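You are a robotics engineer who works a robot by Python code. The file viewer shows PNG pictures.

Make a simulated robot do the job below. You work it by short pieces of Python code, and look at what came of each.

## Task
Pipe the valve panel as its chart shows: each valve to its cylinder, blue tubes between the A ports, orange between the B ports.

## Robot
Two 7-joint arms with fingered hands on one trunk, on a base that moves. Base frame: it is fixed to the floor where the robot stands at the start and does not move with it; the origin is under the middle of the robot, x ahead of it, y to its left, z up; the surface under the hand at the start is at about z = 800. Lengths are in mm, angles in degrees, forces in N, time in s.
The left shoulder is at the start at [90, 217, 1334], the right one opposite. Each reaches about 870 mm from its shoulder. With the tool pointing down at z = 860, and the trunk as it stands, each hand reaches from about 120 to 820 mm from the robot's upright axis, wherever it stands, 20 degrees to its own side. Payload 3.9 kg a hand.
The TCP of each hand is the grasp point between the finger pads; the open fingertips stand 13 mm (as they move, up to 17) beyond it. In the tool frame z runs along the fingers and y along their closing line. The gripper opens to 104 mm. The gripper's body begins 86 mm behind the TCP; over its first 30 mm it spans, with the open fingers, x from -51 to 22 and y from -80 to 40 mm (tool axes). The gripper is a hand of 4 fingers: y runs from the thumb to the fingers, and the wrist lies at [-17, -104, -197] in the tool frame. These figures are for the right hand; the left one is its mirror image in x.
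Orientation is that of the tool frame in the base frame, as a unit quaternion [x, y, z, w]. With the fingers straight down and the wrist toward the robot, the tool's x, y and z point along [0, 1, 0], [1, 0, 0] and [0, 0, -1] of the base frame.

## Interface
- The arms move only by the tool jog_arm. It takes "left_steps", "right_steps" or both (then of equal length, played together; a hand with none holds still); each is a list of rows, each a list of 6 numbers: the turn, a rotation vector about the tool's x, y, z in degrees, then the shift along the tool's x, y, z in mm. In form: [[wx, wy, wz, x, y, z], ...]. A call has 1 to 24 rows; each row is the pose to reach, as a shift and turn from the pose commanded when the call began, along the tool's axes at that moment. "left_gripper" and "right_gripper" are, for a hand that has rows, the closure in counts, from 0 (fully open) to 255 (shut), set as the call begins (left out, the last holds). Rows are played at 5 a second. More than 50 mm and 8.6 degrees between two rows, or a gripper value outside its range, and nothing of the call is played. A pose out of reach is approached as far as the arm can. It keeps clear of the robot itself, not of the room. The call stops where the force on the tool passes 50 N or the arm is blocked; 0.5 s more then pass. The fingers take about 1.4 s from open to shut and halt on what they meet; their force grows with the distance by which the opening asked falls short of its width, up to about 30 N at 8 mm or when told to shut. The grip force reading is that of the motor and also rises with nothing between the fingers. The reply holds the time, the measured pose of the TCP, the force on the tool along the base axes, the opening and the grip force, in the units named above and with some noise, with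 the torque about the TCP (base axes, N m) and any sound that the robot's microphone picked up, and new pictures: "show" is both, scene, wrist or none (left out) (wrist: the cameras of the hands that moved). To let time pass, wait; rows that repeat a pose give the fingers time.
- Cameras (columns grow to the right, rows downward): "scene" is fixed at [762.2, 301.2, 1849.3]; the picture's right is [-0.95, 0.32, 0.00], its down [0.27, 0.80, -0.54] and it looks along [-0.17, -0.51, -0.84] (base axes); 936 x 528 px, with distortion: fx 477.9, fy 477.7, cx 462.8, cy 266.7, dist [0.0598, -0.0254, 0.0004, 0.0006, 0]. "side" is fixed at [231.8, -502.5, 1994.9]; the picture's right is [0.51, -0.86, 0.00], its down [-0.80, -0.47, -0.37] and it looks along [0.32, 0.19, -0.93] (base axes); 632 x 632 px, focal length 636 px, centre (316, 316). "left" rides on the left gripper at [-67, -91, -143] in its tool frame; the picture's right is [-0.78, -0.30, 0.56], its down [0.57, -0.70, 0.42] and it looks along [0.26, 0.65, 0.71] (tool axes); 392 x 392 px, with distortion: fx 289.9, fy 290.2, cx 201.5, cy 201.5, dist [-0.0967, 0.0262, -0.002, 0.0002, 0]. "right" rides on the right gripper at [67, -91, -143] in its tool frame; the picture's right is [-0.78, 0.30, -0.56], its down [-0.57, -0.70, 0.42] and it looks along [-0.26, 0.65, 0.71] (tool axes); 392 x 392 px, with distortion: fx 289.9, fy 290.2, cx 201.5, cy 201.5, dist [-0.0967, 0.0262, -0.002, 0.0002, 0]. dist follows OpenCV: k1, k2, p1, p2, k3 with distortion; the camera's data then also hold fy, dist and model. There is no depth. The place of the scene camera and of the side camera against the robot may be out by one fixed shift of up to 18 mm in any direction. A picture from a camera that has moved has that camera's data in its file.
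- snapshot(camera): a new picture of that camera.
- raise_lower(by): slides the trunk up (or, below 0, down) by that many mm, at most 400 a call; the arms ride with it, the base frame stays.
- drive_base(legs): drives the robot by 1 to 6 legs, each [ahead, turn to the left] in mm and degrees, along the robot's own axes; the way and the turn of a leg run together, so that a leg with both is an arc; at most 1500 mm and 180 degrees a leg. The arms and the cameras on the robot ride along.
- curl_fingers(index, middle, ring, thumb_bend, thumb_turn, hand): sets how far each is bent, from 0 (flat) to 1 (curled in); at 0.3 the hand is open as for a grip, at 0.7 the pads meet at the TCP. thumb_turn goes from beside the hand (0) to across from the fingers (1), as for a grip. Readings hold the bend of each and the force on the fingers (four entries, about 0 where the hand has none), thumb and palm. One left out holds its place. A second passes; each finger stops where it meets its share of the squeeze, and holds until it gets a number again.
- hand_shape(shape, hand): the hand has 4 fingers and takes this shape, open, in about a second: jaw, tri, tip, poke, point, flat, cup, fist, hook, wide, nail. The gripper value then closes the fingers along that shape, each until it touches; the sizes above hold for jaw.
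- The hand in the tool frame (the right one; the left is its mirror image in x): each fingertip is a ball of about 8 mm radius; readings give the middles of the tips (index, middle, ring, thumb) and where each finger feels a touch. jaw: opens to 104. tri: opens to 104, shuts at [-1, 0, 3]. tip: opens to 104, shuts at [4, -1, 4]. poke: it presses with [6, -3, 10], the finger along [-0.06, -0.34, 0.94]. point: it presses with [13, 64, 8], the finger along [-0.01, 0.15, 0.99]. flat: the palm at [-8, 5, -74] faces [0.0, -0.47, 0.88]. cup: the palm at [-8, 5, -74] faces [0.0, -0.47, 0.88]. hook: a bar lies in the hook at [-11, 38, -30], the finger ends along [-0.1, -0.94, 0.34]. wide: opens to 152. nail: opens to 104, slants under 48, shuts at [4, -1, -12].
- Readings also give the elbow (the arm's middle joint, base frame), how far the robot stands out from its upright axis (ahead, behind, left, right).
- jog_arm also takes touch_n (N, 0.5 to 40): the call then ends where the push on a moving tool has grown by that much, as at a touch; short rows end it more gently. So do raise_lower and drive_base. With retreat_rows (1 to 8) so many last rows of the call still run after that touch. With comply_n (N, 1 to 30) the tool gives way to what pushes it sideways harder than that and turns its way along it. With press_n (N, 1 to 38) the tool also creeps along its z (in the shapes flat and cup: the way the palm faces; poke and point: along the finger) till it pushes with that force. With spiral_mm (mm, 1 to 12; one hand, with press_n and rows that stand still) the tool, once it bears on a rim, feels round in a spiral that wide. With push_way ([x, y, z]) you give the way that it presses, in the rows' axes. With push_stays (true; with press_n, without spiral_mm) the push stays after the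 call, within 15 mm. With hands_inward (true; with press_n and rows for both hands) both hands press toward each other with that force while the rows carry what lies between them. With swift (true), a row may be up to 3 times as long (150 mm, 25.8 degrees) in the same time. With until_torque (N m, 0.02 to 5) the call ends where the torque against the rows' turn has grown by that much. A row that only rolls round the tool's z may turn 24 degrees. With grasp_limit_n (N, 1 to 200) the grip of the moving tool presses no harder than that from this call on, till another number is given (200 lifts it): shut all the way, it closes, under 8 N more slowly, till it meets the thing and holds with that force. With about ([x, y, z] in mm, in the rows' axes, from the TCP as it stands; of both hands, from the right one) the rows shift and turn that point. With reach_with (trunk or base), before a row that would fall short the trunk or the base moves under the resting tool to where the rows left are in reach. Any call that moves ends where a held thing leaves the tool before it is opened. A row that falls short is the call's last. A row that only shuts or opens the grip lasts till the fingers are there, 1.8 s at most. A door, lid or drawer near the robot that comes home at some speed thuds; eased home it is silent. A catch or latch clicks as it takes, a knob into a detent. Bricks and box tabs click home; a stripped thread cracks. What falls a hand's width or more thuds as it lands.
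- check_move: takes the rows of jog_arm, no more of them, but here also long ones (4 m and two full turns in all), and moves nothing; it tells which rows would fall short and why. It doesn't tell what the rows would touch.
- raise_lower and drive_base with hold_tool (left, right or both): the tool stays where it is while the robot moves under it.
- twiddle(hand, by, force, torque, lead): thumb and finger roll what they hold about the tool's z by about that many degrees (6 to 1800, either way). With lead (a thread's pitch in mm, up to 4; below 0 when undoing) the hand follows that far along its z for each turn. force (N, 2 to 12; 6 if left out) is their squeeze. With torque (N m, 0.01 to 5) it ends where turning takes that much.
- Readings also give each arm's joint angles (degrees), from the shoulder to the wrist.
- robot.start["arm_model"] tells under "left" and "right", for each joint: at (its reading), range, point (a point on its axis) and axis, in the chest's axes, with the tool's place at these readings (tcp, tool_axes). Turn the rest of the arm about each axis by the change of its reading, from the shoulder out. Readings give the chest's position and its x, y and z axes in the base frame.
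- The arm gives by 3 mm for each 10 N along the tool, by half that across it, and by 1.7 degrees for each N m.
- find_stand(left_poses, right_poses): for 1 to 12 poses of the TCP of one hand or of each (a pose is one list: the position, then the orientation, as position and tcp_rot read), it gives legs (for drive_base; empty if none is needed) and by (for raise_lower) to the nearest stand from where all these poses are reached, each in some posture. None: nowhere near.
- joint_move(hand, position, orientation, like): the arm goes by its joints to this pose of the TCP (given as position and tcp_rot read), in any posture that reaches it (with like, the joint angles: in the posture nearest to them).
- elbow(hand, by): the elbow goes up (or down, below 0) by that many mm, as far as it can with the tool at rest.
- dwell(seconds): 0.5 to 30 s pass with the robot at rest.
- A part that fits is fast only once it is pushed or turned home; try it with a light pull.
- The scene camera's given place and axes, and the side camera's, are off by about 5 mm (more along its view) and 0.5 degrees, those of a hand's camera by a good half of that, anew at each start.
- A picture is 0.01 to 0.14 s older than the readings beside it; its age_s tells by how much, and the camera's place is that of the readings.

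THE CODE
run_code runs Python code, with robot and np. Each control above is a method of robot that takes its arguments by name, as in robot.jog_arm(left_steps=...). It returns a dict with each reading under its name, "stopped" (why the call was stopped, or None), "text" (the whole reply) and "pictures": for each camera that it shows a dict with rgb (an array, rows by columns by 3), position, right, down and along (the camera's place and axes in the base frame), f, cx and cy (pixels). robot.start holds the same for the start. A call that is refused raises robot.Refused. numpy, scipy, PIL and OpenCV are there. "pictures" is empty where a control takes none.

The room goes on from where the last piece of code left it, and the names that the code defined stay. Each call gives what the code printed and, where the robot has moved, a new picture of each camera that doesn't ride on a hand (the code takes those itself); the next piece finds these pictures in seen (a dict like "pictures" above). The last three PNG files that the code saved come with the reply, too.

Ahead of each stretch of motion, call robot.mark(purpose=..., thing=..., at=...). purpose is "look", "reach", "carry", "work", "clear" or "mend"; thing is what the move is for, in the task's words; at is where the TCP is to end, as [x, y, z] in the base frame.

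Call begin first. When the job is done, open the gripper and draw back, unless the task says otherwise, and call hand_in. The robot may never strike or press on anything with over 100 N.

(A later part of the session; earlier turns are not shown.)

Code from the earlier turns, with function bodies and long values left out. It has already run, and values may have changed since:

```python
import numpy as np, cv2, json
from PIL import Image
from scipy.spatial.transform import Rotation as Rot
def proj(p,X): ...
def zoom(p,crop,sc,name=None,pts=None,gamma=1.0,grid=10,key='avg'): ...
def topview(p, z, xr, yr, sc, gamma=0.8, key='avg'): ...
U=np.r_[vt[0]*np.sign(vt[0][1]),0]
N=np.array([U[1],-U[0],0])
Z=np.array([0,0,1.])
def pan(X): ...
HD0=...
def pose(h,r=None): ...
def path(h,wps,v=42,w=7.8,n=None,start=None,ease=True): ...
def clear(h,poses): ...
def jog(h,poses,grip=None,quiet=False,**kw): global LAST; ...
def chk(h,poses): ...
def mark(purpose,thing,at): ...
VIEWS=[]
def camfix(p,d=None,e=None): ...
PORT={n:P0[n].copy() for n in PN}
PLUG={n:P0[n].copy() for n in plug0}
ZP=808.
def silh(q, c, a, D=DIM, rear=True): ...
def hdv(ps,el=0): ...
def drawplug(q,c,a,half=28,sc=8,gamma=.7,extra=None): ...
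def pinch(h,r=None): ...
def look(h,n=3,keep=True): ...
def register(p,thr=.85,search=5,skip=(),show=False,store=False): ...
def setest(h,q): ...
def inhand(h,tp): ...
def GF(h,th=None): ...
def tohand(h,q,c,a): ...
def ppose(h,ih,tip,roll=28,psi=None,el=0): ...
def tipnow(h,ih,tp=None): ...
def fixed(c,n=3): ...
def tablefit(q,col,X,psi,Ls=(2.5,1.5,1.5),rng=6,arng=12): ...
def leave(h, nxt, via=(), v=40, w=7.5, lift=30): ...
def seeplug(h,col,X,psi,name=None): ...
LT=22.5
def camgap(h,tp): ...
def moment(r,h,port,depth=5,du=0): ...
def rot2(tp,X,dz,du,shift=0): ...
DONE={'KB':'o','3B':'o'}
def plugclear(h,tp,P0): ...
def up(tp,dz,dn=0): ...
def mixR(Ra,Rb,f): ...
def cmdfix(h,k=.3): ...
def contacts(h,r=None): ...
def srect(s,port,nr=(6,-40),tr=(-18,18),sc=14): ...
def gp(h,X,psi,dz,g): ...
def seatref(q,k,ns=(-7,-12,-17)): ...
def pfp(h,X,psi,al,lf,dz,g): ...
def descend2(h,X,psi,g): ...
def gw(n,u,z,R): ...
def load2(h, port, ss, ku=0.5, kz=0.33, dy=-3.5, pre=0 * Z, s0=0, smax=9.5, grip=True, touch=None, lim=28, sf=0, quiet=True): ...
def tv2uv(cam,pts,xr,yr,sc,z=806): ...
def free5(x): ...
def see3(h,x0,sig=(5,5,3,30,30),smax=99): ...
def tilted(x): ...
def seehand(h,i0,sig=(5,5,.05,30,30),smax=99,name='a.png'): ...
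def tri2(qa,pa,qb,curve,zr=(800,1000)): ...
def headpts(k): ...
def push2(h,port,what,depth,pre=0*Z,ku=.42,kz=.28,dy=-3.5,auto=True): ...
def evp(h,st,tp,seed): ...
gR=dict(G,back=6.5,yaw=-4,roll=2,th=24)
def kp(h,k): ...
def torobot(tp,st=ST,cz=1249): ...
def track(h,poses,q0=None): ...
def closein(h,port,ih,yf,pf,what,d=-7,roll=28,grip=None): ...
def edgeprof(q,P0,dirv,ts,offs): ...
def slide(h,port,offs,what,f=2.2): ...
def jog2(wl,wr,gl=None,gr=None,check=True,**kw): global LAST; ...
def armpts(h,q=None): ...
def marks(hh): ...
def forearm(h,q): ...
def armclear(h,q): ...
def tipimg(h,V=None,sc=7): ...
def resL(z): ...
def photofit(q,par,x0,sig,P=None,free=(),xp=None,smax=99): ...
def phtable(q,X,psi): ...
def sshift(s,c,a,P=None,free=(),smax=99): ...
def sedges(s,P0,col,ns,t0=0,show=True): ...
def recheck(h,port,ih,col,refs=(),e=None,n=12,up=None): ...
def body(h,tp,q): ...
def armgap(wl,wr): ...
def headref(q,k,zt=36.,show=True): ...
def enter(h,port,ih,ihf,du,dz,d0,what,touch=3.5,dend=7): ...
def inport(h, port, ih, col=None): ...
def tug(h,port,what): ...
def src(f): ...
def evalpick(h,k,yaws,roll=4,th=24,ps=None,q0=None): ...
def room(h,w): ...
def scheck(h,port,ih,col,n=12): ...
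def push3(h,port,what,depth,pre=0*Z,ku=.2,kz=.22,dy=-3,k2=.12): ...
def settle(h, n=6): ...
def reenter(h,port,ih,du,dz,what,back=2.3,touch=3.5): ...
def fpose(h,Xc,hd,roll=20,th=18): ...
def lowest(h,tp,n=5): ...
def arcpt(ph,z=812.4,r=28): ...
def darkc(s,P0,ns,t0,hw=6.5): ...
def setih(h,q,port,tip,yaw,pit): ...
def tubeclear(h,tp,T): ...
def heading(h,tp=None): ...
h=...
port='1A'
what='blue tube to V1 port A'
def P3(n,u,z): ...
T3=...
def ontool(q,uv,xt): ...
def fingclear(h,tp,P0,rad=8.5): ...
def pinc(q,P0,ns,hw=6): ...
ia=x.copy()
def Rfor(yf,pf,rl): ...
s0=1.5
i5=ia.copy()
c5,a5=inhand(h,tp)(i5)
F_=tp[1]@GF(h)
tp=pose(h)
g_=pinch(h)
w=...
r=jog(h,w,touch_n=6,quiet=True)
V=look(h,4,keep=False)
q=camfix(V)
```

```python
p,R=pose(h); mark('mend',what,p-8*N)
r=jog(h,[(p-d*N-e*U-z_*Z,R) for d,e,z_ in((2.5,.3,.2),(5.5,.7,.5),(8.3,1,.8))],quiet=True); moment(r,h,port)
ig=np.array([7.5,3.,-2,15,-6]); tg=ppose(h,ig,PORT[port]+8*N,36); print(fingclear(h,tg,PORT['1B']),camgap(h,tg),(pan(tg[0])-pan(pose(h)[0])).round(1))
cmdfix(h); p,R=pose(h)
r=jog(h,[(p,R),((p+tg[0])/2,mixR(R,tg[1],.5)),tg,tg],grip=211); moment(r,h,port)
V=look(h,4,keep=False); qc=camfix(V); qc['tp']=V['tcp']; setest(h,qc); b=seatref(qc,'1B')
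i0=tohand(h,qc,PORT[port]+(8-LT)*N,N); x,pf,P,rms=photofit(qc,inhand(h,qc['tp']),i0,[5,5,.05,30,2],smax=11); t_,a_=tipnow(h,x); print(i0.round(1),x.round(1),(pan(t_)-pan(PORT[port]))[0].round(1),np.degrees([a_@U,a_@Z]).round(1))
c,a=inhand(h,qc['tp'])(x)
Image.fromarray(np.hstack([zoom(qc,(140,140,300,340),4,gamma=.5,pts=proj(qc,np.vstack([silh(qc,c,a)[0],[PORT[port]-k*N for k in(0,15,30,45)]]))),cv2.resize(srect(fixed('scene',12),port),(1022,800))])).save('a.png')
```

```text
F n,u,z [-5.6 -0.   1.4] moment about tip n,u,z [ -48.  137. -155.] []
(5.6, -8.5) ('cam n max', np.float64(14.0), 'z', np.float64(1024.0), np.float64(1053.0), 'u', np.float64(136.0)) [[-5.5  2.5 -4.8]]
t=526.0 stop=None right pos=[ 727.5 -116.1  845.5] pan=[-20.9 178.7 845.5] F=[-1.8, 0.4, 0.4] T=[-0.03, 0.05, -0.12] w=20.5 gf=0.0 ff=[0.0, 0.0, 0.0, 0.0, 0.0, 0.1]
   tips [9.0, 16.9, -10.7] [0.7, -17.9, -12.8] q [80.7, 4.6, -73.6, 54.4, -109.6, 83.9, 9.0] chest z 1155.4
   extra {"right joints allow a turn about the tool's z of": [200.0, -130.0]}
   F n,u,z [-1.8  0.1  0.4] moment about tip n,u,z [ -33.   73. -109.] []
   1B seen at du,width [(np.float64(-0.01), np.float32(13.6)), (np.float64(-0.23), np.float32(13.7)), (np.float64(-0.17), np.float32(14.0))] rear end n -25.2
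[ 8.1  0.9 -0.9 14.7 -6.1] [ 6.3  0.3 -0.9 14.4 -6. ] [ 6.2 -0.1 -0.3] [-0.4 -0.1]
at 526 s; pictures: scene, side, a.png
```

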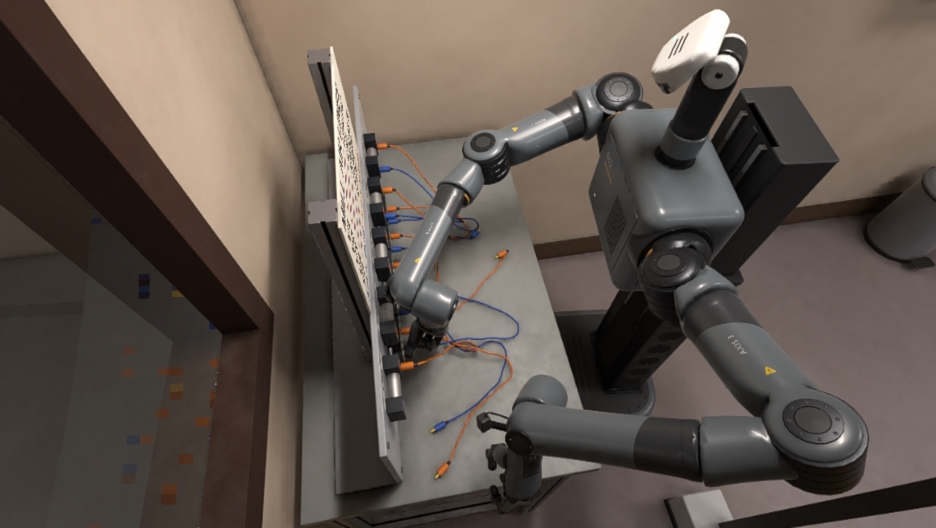

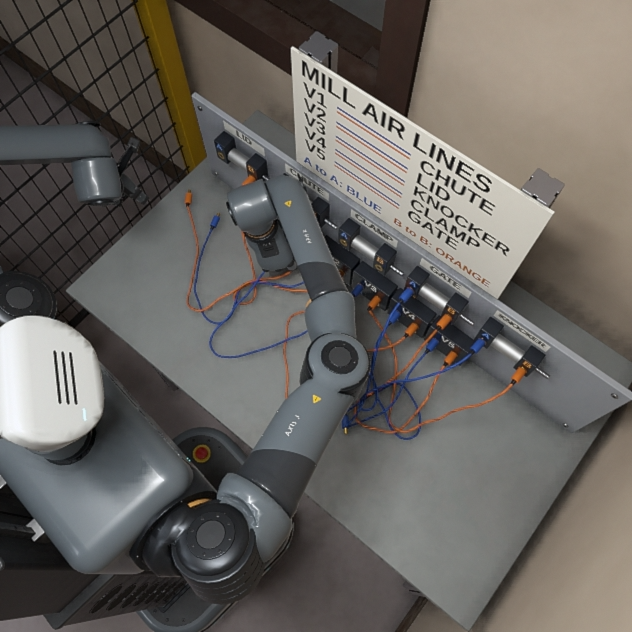

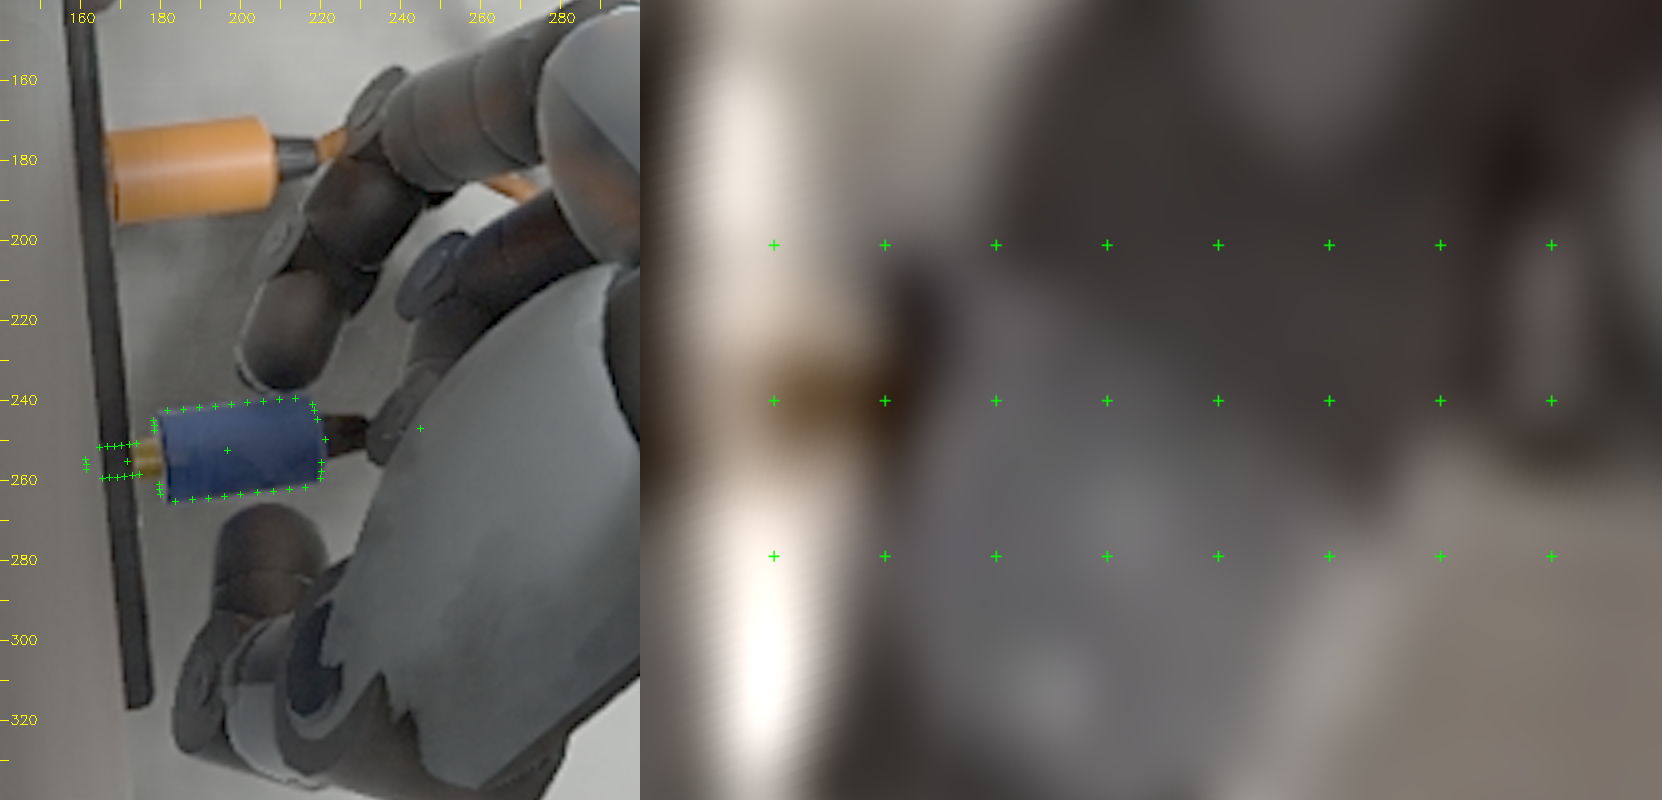

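```python
p,R=pose(h); F_=R@GF(h); o=-2*F_[:,1]-1.2*N; t1=(p+o,R); g1=pinch(h)+o
w=[(p+.6*o,R),t1,t1,t1]+[rot2(t1,g1,-2.2*s_/5.5,0,s_*N+s_*(.17*U+.17*Z)) for s_ in(1.3,2.7,4.1,5.5)]
mark('work',what,p+4.5*N); r=jog(h,w,grip=255,grasp_limit_n=28,quiet=True); print(r['t'],r['stopped'],pan(pose(h)[0]).round(1),r[h+'_finger forces'],r[h+'_gripper_width']); moment(r,h,port); print(contacts(h),camgap(h,pose(h)))
V=look(h,4,keep=False); qc=camfix(V); qc['tp']=V['tcp']
Image.fromarray(np.hstack([zoom(qc,(140,140,300,340),4,gamma=.5,pts=proj(qc,np.array([PORT[k_]-k*N for k in(0,15,30,45) for k_ in('1A','1B')]))),cv2.resize(srect(fixed('scene',12),port),(1022,800))])).save('a.png')
```

```text
528.0 None [[-19.6 175.8 842.9]] [26.0, 0.0, 0.0, 0.0, 21.5, 0.1] 5.9
   F n,u,z [-8.7 -2.1  0.3] moment about tip n,u,z [ 27. 103. -86.] []
[array([-0.5, -6.8, -2.2]), array([-1.4,  5.4, -3.2])] ('cam n max', np.float64(14.1), 'z', np.float64(1023.0), np.float64(1051.0), 'u', np.float64(135.0))
at 528 s; pictures: scene, side, a.png
```

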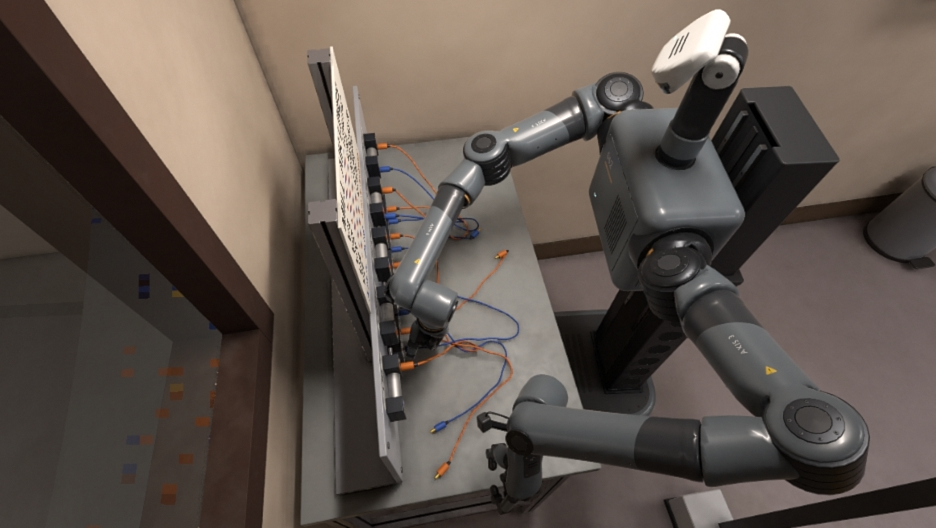

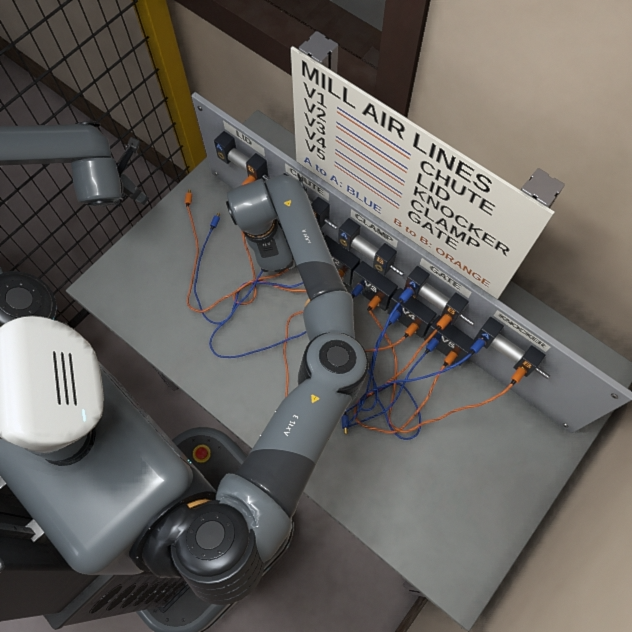

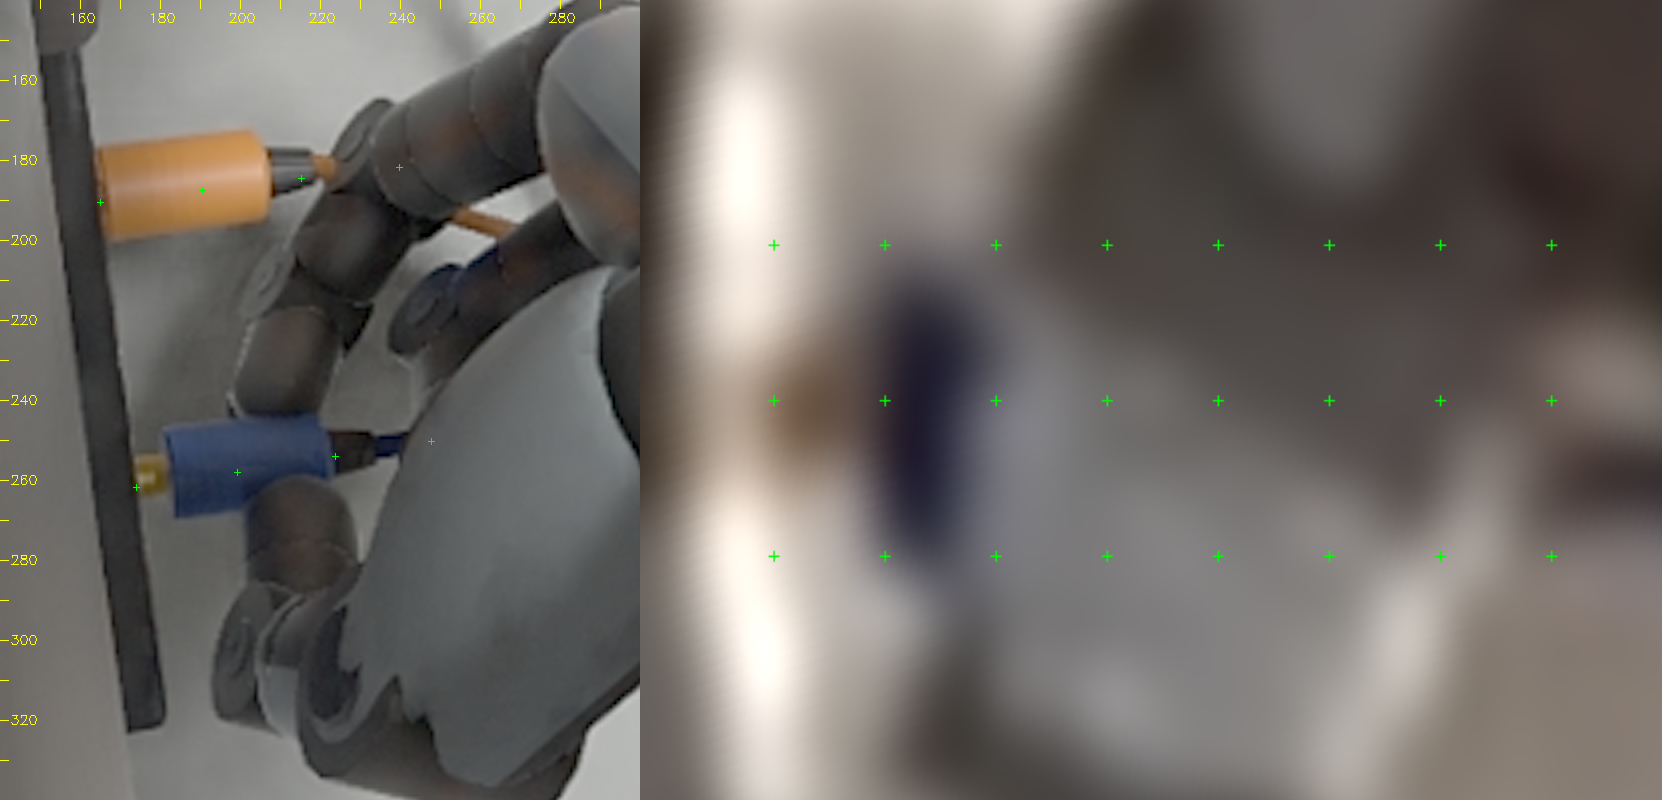

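```python
r,F,M=load2(h,port,[1.3,2.6,3.9,5.1,6.2,7.2,8],ku=.02,kz=.17,dy=-1.8,pre=-.4*U,smax=8,grip=False,touch=13)
V=look(h,4,keep=False); qc=camfix(V); qc['tp']=V['tcp']
Image.fromarray(np.hstack([zoom(qc,(140,140,300,340),4,gamma=.5,pts=proj(qc,np.array([PORT[k_]-k*N for k in(0,15,30,45) for k_ in('1A','1B')]))),cv2.resize(srect(fixed('scene',12),port),(1022,800))])).save('a.png')
```

```text
t 529.8 None [-16.9 176.7 844.4] [30.9, 0.1, 0.1, 0.1, 23.4, 0.0] 4.7
   F n,u,z [-15.9  -2.1  -2.8] moment about tip n,u,z [  59.   67. -133.] []
   [array([-0.1, -8. , -3.5]), array([-3.2,  4. , -4.4])] 16.2
at 530 s; pictures: scene, side, a.png
```

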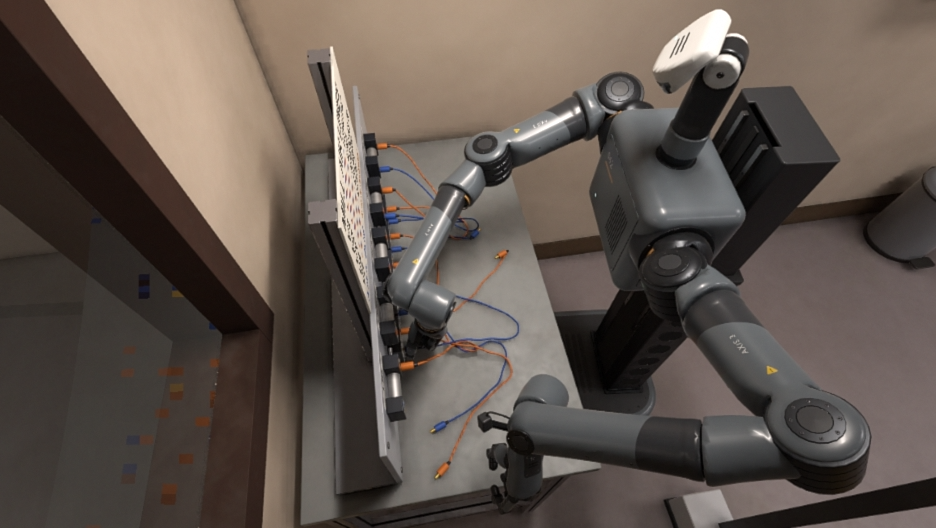

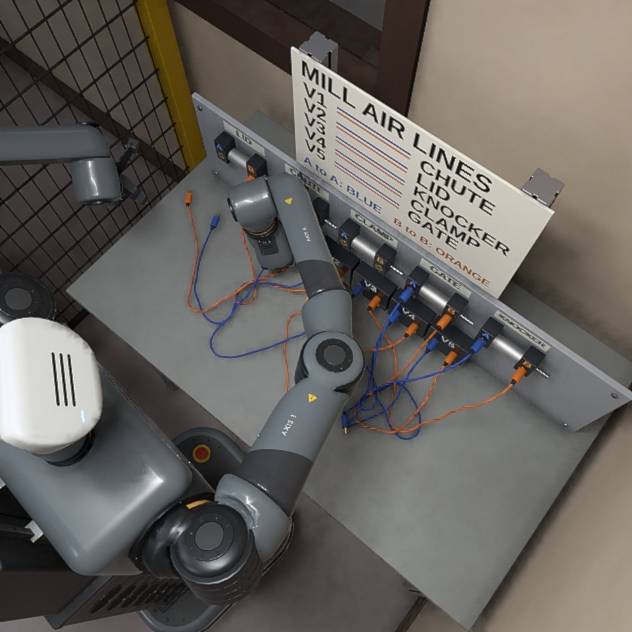

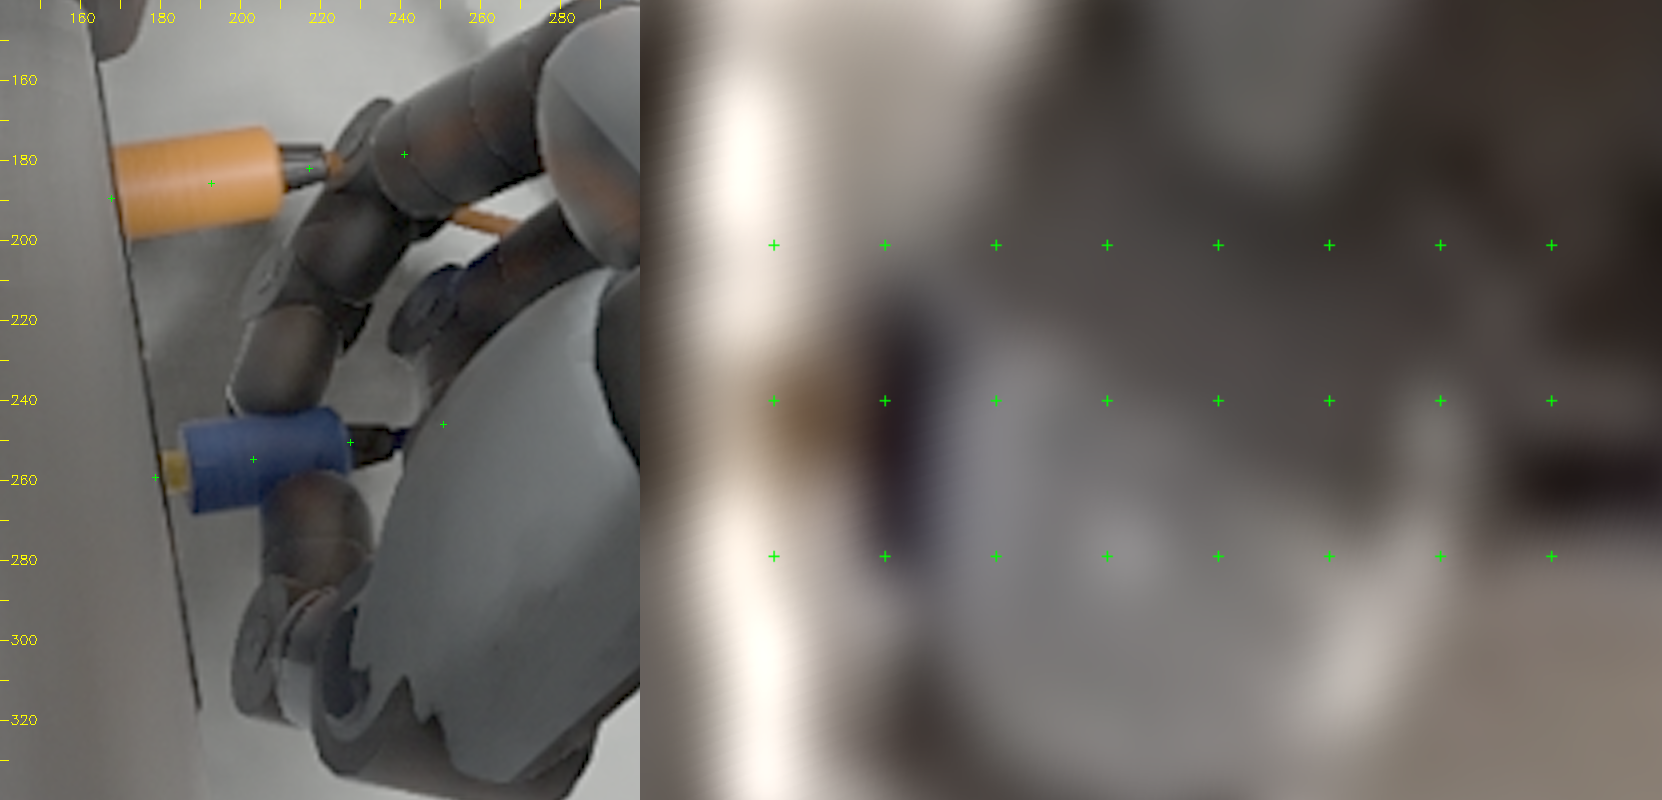

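```python
r,F,M=load2(h,port,[1.2,2.4,3.6,4.7,5.7,6.5],ku=0,kz=.12,dy=-1,pre=-.4*U,smax=6.5,grip=False,touch=10)
V=look(h,4,keep=False); qc=camfix(V); qc['tp']=V['tcp']
Image.fromarray(np.hstack([zoom(qc,(140,140,300,340),4,gamma=.5,pts=proj(qc,np.array([PORT[k_]-k*N for k in(0,15,30,45) for k_ in('1A','1B')]))),cv2.resize(srect(fixed('scene',12),port),(1022,800))])).save('a.png')
```

```text
t 531.5 None [-11.6 175.8 844.6] [30.6, 0.1, 0.1, 0.0, 24.0, 0.0] 4.3
   F n,u,z [-18.5  -2.6  -2.4] moment about tip n,u,z [  10.   96. -268.] ['heard: snap']
   [array([-0.1, -8.8, -3.1]), array([-3.9,  4.3, -4.6])] 20.4
at 532 s; pictures: scene, side, a.png
```

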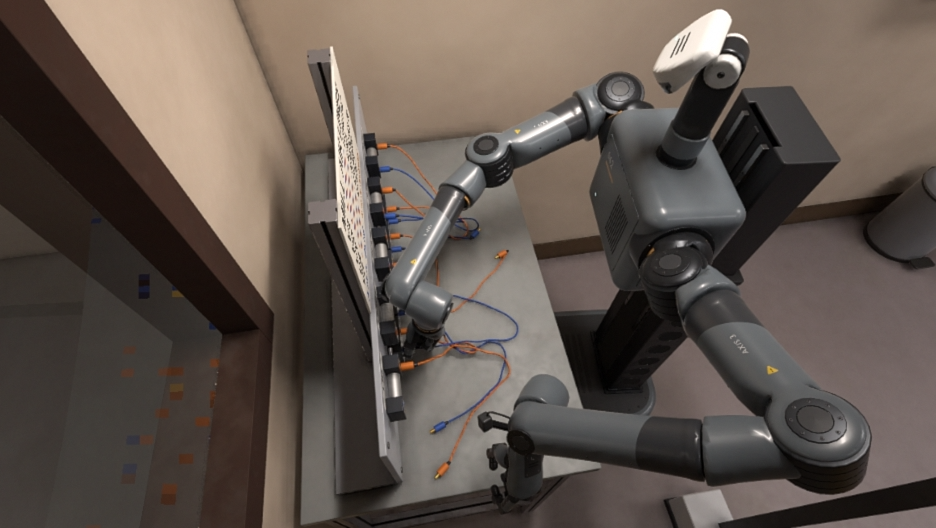

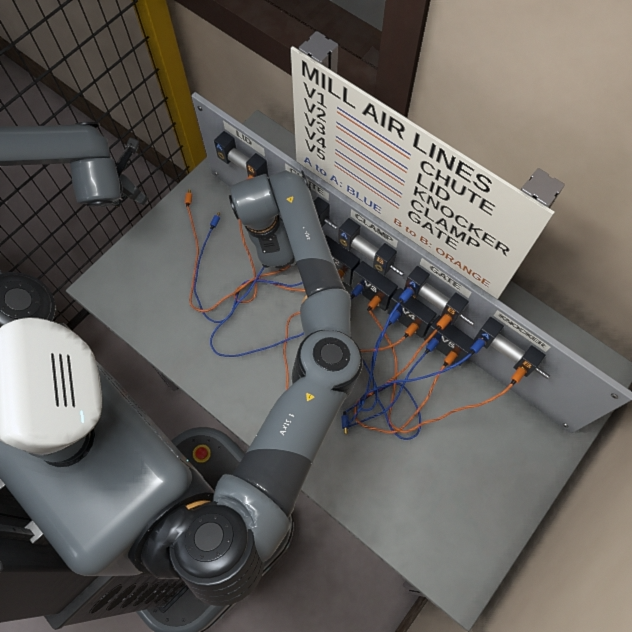

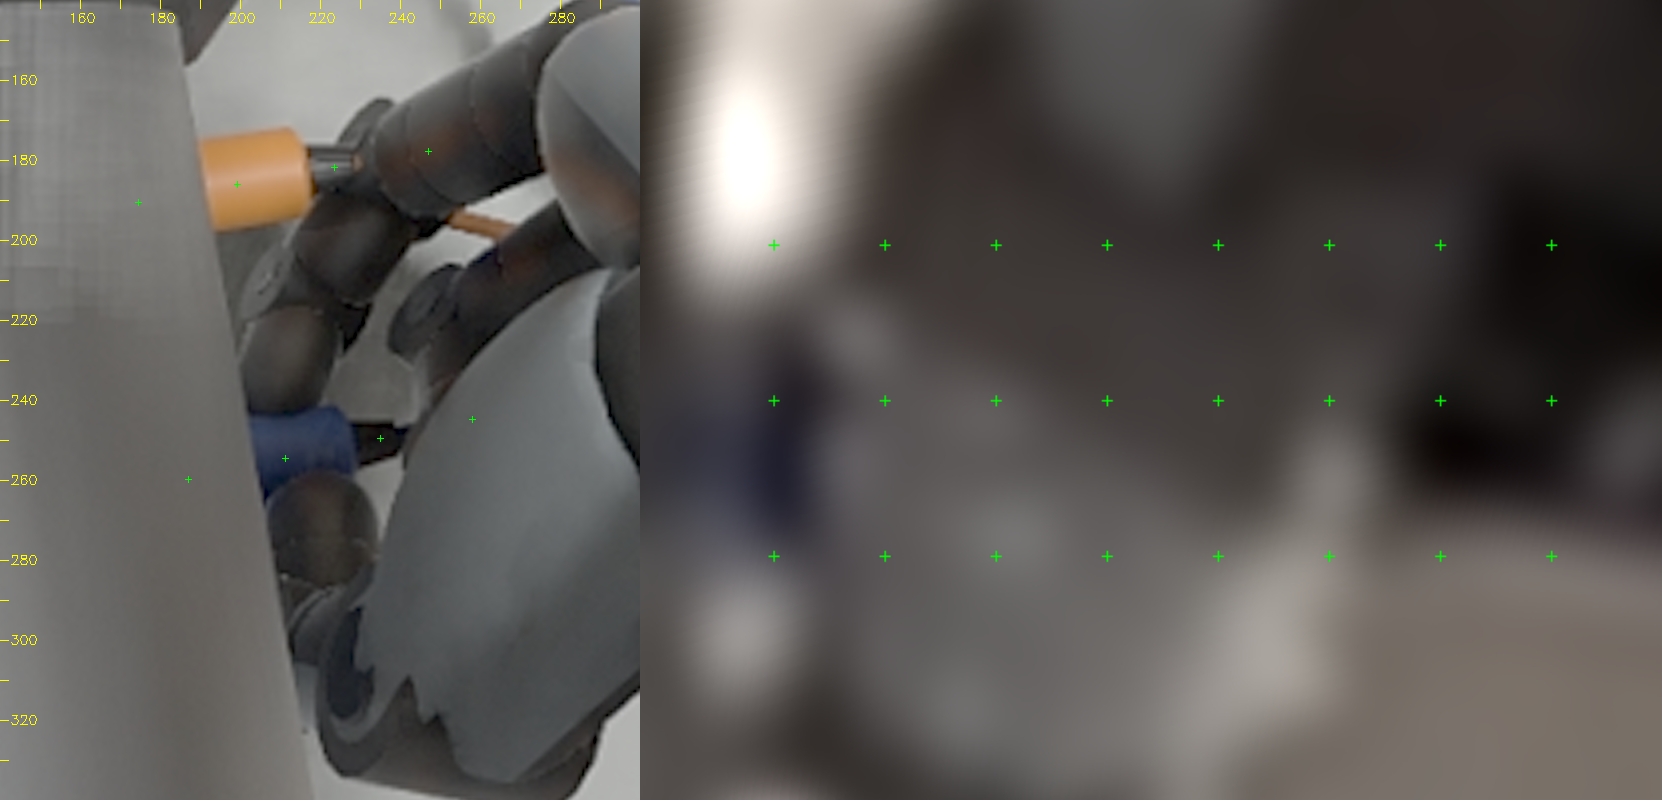

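```python
F=tug(h,port,what); DONE[port]='b'
V=look(h,4); q=camfix(V); q['tp']=V['tcp']; FX={c:fixed(c,8) for c in('side','scene')}
Image.fromarray(np.hstack([topview(q,808,(520,760),(-380,-100),3.4,gamma=.6),topview(FX['scene'],808,(520,760),(-380,-100),3.4)])).save('a.png')
```

```text
pull [2.9 2.  3. ] [] [array([ 0.1, -5.5, -4. ]), array([-2.9,  6.3, -5.5])]
at 533 s; pictures: scene, side, a.png
```

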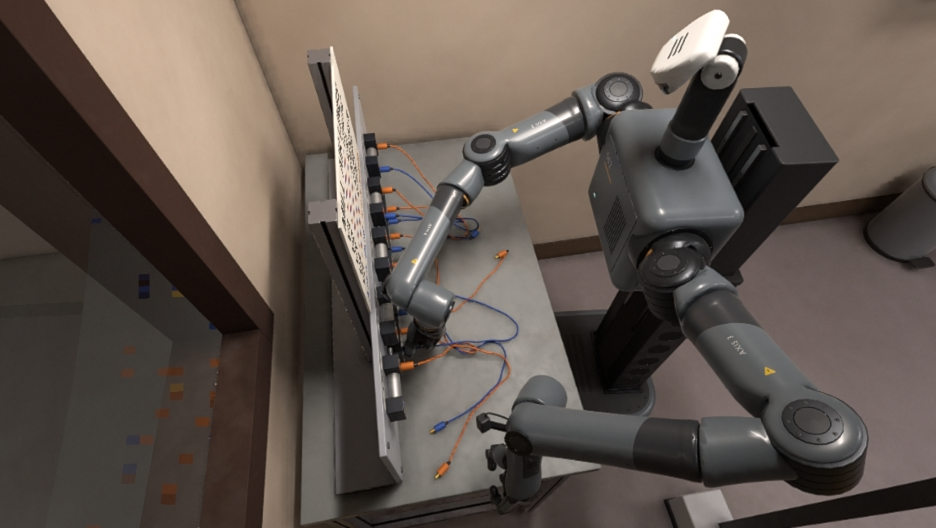

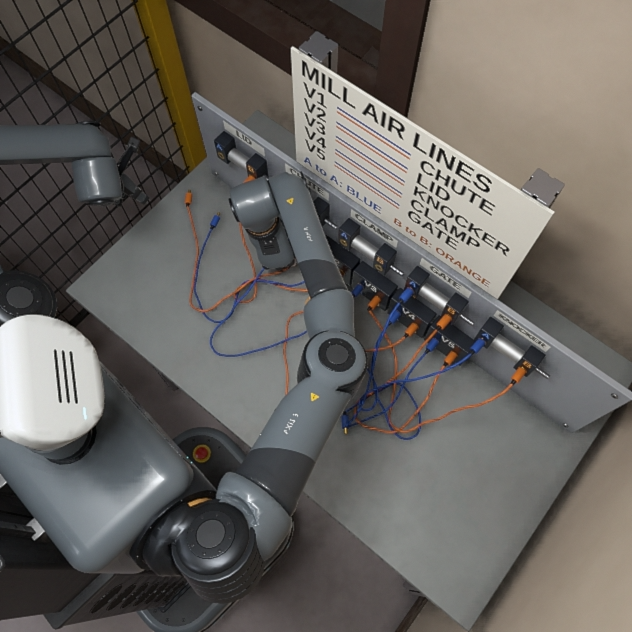

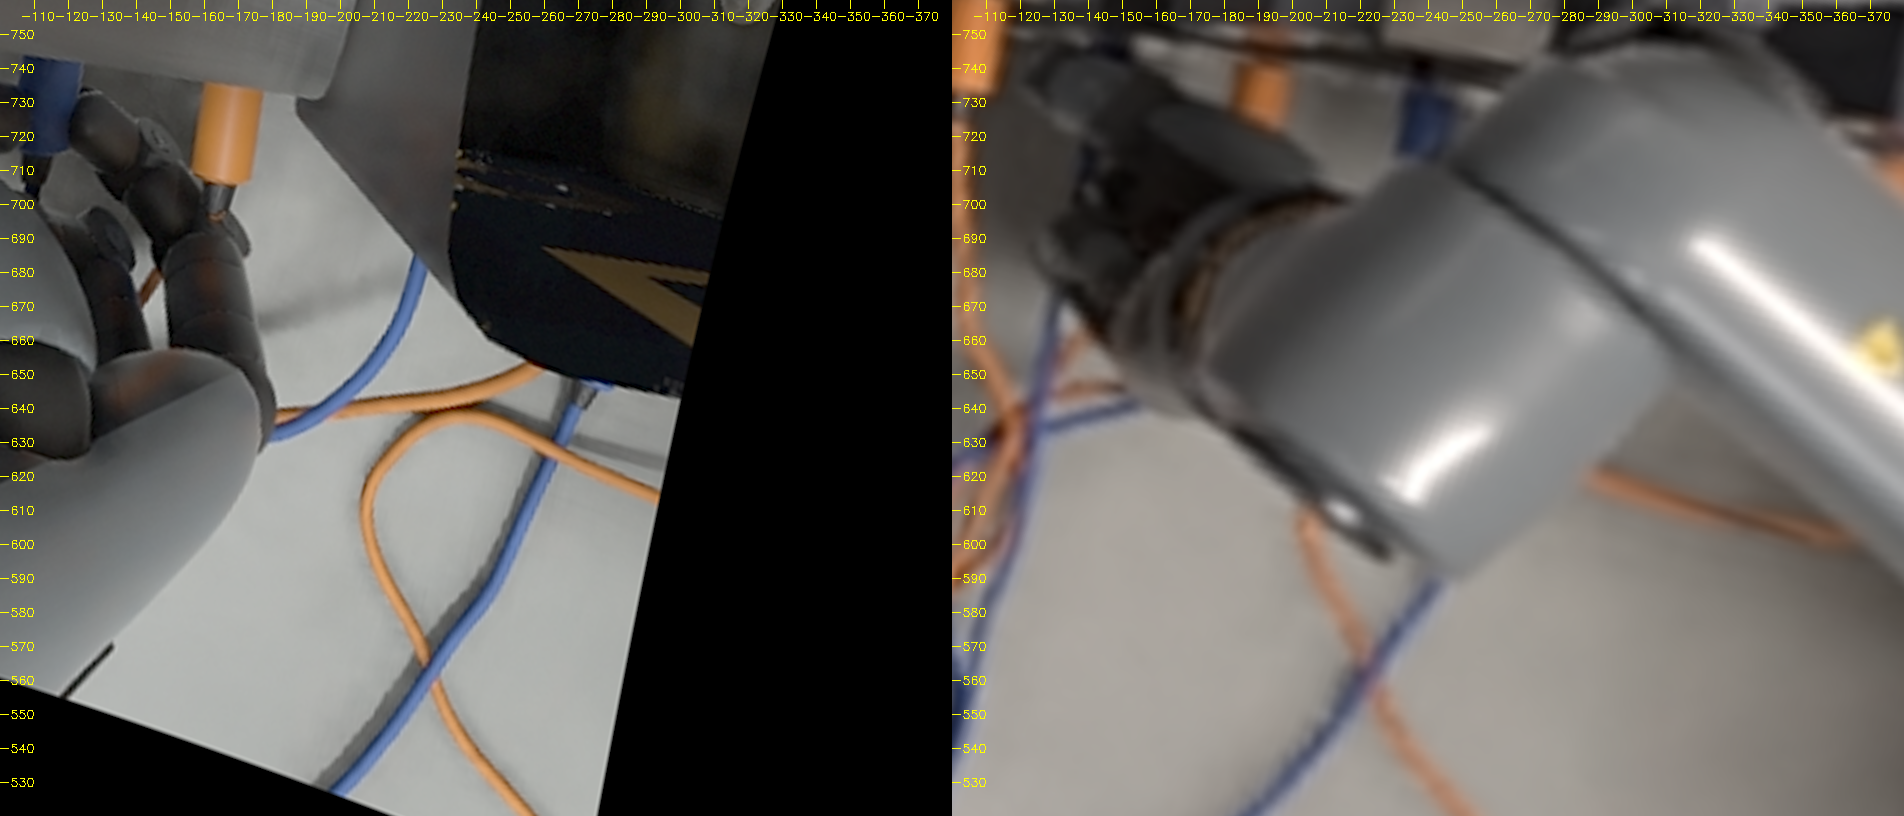

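```python
qo=[v for v in VIEWS if v['hand']=='right'][-2]; qo=register(qo,thr=.7)
X,psi=tablefit(qo,'b',np.array([657.4,-278.7,ZP]),-24,rng=6,arng=12)
Image.fromarray(drawplug(qo,X,hdv(psi),half=45,sc=6,gamma=.55)).save('a.png')
PLUG['B3a'],HD0['B3a']=X,psi
for yw in(-4,4,10):
  for th in(21,24):
    g=dict(gR,yaw=yw,th=th,roll=3); tg=gp(h,X,psi,0,g); t=track(h,path(h,[tg]))[-1]
    print(yw,th,'cam',camgap(h,tg)[1::2][:2],camgap(h,tg)[6],'hand',clear(h,[tg])[3][::2],'arm',armclear(h,t[5:]),'margin',t[3].round(),[plugclear(h,tg,PORT[k]) for k in('2B','3A')],lowest(h,tg,5))
```

```text
reg ['1A'] shift [-0.16  0.26 -0.01  0.    0.    0.  ] res [0.]
  plug [ 881.47 -326.44  -16.61] pan [163.  -6.] [12]
-4 21 cam (np.float64(216.7), np.float64(957.0)) 67.0 hand (np.float64(18.2), 17) arm (-42, 'chart') margin -18.0 [(np.float64(74.4), 14), (np.float64(67.8), 12)] [(0, -2.2), (4, 0.1), (1, 2.8), (10, 5.1), (8, 8.3)]
-4 24 cam (np.float64(207.6), np.float64(959.0)) 69.0 hand (np.float64(9.6), 17) arm (-42, 'chart') margin -18.0 [(np.float64(70.2), 14), (np.float64(65.2), 12)] [(0, -2.2), (4, 0.1), (1, 2.6), (10, 2.6), (11, 6.8)]
4 21 cam (np.float64(206.4), np.float64(957.0)) 73.0 hand (np.float64(3.1), 17) arm (-42, 'chart') margin -4.0 [(np.float64(75.4), 14), (np.float64(68.4), 12)] [(0, -2.2), (4, 0.1), (1, 2.8), (10, 5.1), (8, 8.3)]
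4 24 cam (np.float64(197.1), np.float64(959.0)) 73.0 hand (np.float64(-5.7), 17) arm (-42, 'plate') margin -4.0 [(np.float64(71.3), 14), (np.float64(65.6), 14)] [(0, -2.2), (4, 0.1), (1, 2.6), (10, 2.6), (11, 6.8)]
10 21 cam (np.float64(198.0), np.float64(957.0)) 76.0 hand (np.float64(-7.6), 17) arm (-42, 'plate') margin -4.0 [(np.float64(75.6), 15), (np.float64(68.8), 14)] [(0, -2.2), (4, 0.1), (1, 2.8), (10, 5.1), (8, 8.3)]
10 24 cam (np.float64(188.8), np.float64(959.0)) 76.0 hand (np.float64(-16.4), 17) arm (-42, 'plate') margin -4.0 [(np.float64(69.9), 15), (np.float64(64.5), 14)] [(0, -2.2), (4, 0.1), (1, 2.6), (10, 2.6), (11, 6.8)]
at 533 s; pictures: a.png
```

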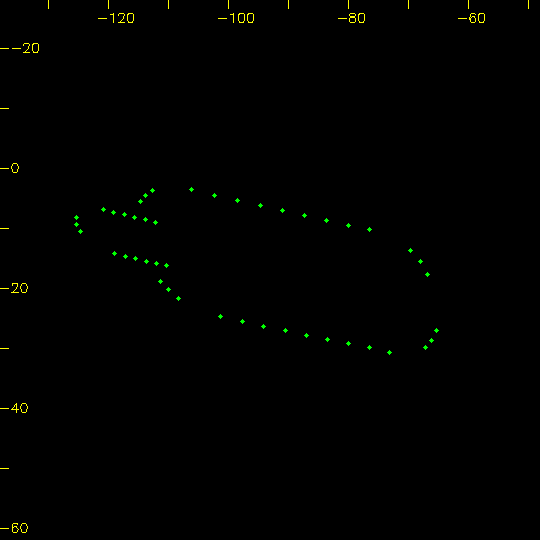

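```python
X,psi=np.array([657.4,-278.7,ZP]),-22.
Image.fromarray(np.hstack([topview(qo,808.4,(590,710),(-330,-200),6,gamma=.6),drawplug(qo,X,hdv(psi),half=45,sc=8,gamma=.55)])).save('a.png')
PLUG['B3a'],HD0['B3a']=X,psi
for yw in(-4,4,10):
  for th in(21,24):
    g=dict(gR,yaw=yw,th=th,roll=3); tg=gp(h,X,psi,0,g); t=track(h,path(h,[tg]))[-1]
    print(yw,th,'cam',camgap(h,tg)[1::2][:2],camgap(h,tg)[6],'hand',clear(h,[tg])[3][::2],'arm',armclear(h,t[5:]),'margin',t[3].round(),[plugclear(h,tg,PORT[k]) for k in('2B','3A')])
```

```text
-4 21 cam (np.float64(-5.2), np.float64(957.0)) 76.0 hand (np.float64(4.8), 19) arm (6, 'heads') margin 11.0 [(np.float64(22.8), 6), (np.float64(55.0), 0)]
-4 24 cam (np.float64(-13.5), np.float64(959.0)) 78.0 hand (np.float64(13.2), 19) arm (14, 'heads') margin 11.0 [(np.float64(25.0), 6), (np.float64(55.0), 0)]
4 21 cam (np.float64(-15.2), np.float64(957.0)) 83.0 hand (np.float64(15.0), 19) arm (21, 'heads') margin 13.0 [(np.float64(29.1), 6), (np.float64(53.3), 0)]
4 24 cam (np.float64(-24.3), np.float64(959.0)) 84.0 hand (np.float64(23.7), 19) arm (29, 'heads') margin 13.0 [(np.float64(31.3), 6), (np.float64(53.3), 0)]
10 21 cam (np.float64(-23.1), np.float64(957.0)) 87.0 hand (np.float64(23.2), 19) arm (32, 'heads') margin 15.0 [(np.float64(33.7), 6), (np.float64(51.7), 1)]
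10 24 cam (np.float64(-32.3), np.float64(959.0)) 87.0 hand (np.float64(32.0), 19) arm (40, 'heads') margin 15.0 [(np.float64(35.8), 6), (np.float64(51.9), 0)]
at 533 s; pictures: a.png
```

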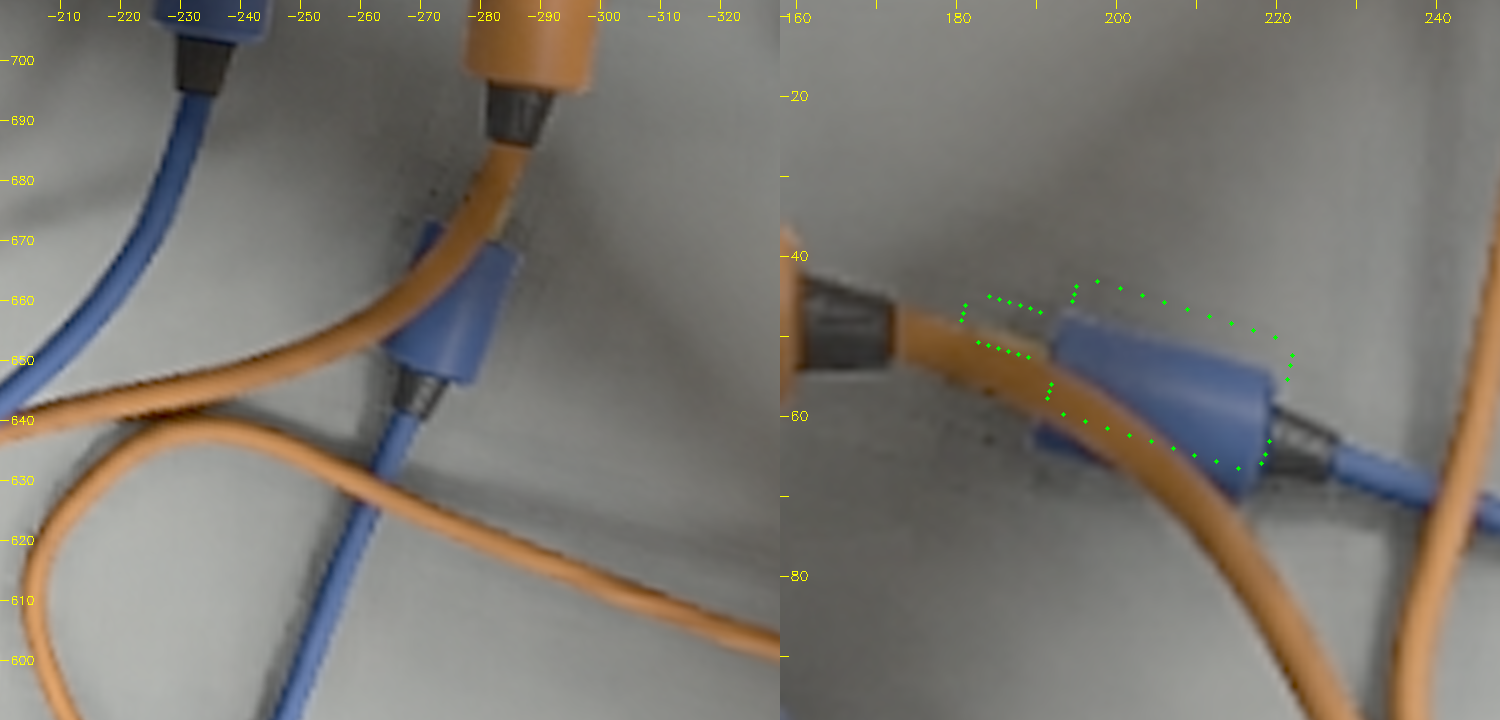

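```python
X,psi=np.array([658.5,-277.5,ZP]),-21.; g=dict(gR,yaw=2,th=22,roll=3,back=48)
st=gp(h,X,psi,24,g); R0=pose(h)[1]
w=leave(h,[st],via=[(P3(-62,145,905),mixR(R0,st[1],.15)),(P3(-112,55,890),mixR(R0,st[1],.7)),up(st,22)],v=36,lift=26); room(h,w); c=chk(h,w); print(len(w))
for x_ in w[:8]: print(pan(x_[0])[0].round(),fingclear(h,x_,PORT['1B']),tubeclear(h,x_,T3)[0],camgap(h,x_)[1:7:2])
if c['text'].startswith('every'):
    cmdfix(h); mark('reach','blue tube plug for CHUTE port A',st[0]); r=jog(h,w,grip=204)
    q,X2,psi2=seeplug(h,'b',X,psi)
    Image.fromarray(np.hstack([topview(q,808.4,(570,710),(-340,-190),5,gamma=.6),cv2.resize(q['rgb'],(700,700))])).save('a.png')
```

```text
arm [16, 17, 23, 37, 48, 62, 78, 91, 100, 89, 71, 61, 59] hand [-5, -3, 4, 18, 28, 38, 59, 76, 91, 80, 64, 56, 56] margin 7.0 err 0.0
check: every row is in reach
right fingertips at the last pose, as now bent (base frame): [[610.0, -271.0, 832.0], [584.0, -248.0, 869.0], [569.0, -235.0, 869.0], [609.0, -247.0, 832.0]] ('table', (np.float64(22.2), 12, 0), 'panel', (np.float64(-5.0), 0, 5))
13
[-13. 174. 845.] (1.5, -8.5) (12, 17.1) (np.float64(18.0), np.float64(1025.0), 'u')
[-14. 173. 846.] (1.5, -8.5) (12, 17.1) (np.float64(17.1), np.float64(1026.0), 'u')
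[-20. 171. 852.] (2.0, -8.5) (12, 17.6) (np.float64(11.4), np.float64(1032.0), 'u')
[-31. 166. 864.] (7.0, -2.0) (12, 25.3) (np.float64(0.4), np.float64(1044.0), 'u')
[-40. 162. 880.] (21.4, 13.2) (10, 21.4) (np.float64(-7.2), np.float64(1061.0), 'u')
[-57. 149. 904.] (49.5, 40.6) (11, 34.3) (np.float64(-21.9), np.float64(1085.0), 'u')
[-78. 126. 904.] (65.1, 53.2) (11, 51.2) (np.float64(-37.6), np.float64(1086.0), 'u')
[-96.  99. 900.] (84.7, 71.1) (5, 66.1) (np.float64(-50.8), np.float64(1081.0), 'u')
t=535.7 stop=None right pos=[ 610.7 -261.1  820.5] pan=[-114.3   17.6  820.5] F=[1.1, -0.2, -0.9] T=[0.0, -0.02, -0.01] w=21.6 gf=0.0 ff=[0.1, 0.0, 0.0, 0.0, 0.1, 0.0]
   tips [9.8, 16.6, -11.2] [0.7, -19.1, -13.1] q [88.7, 16.1, -96.8, 78.4, -100.9, 100.0, 14.3] chest z 1156.9
   extra {"right joints allow a turn about the tool's z of": [200.0, -140.0]}
  no rings
  plug [ 659.88 -276.81  -22.11] pan [-63.  10.] [29]
at 536 s; pictures: scene, side, a.png
```

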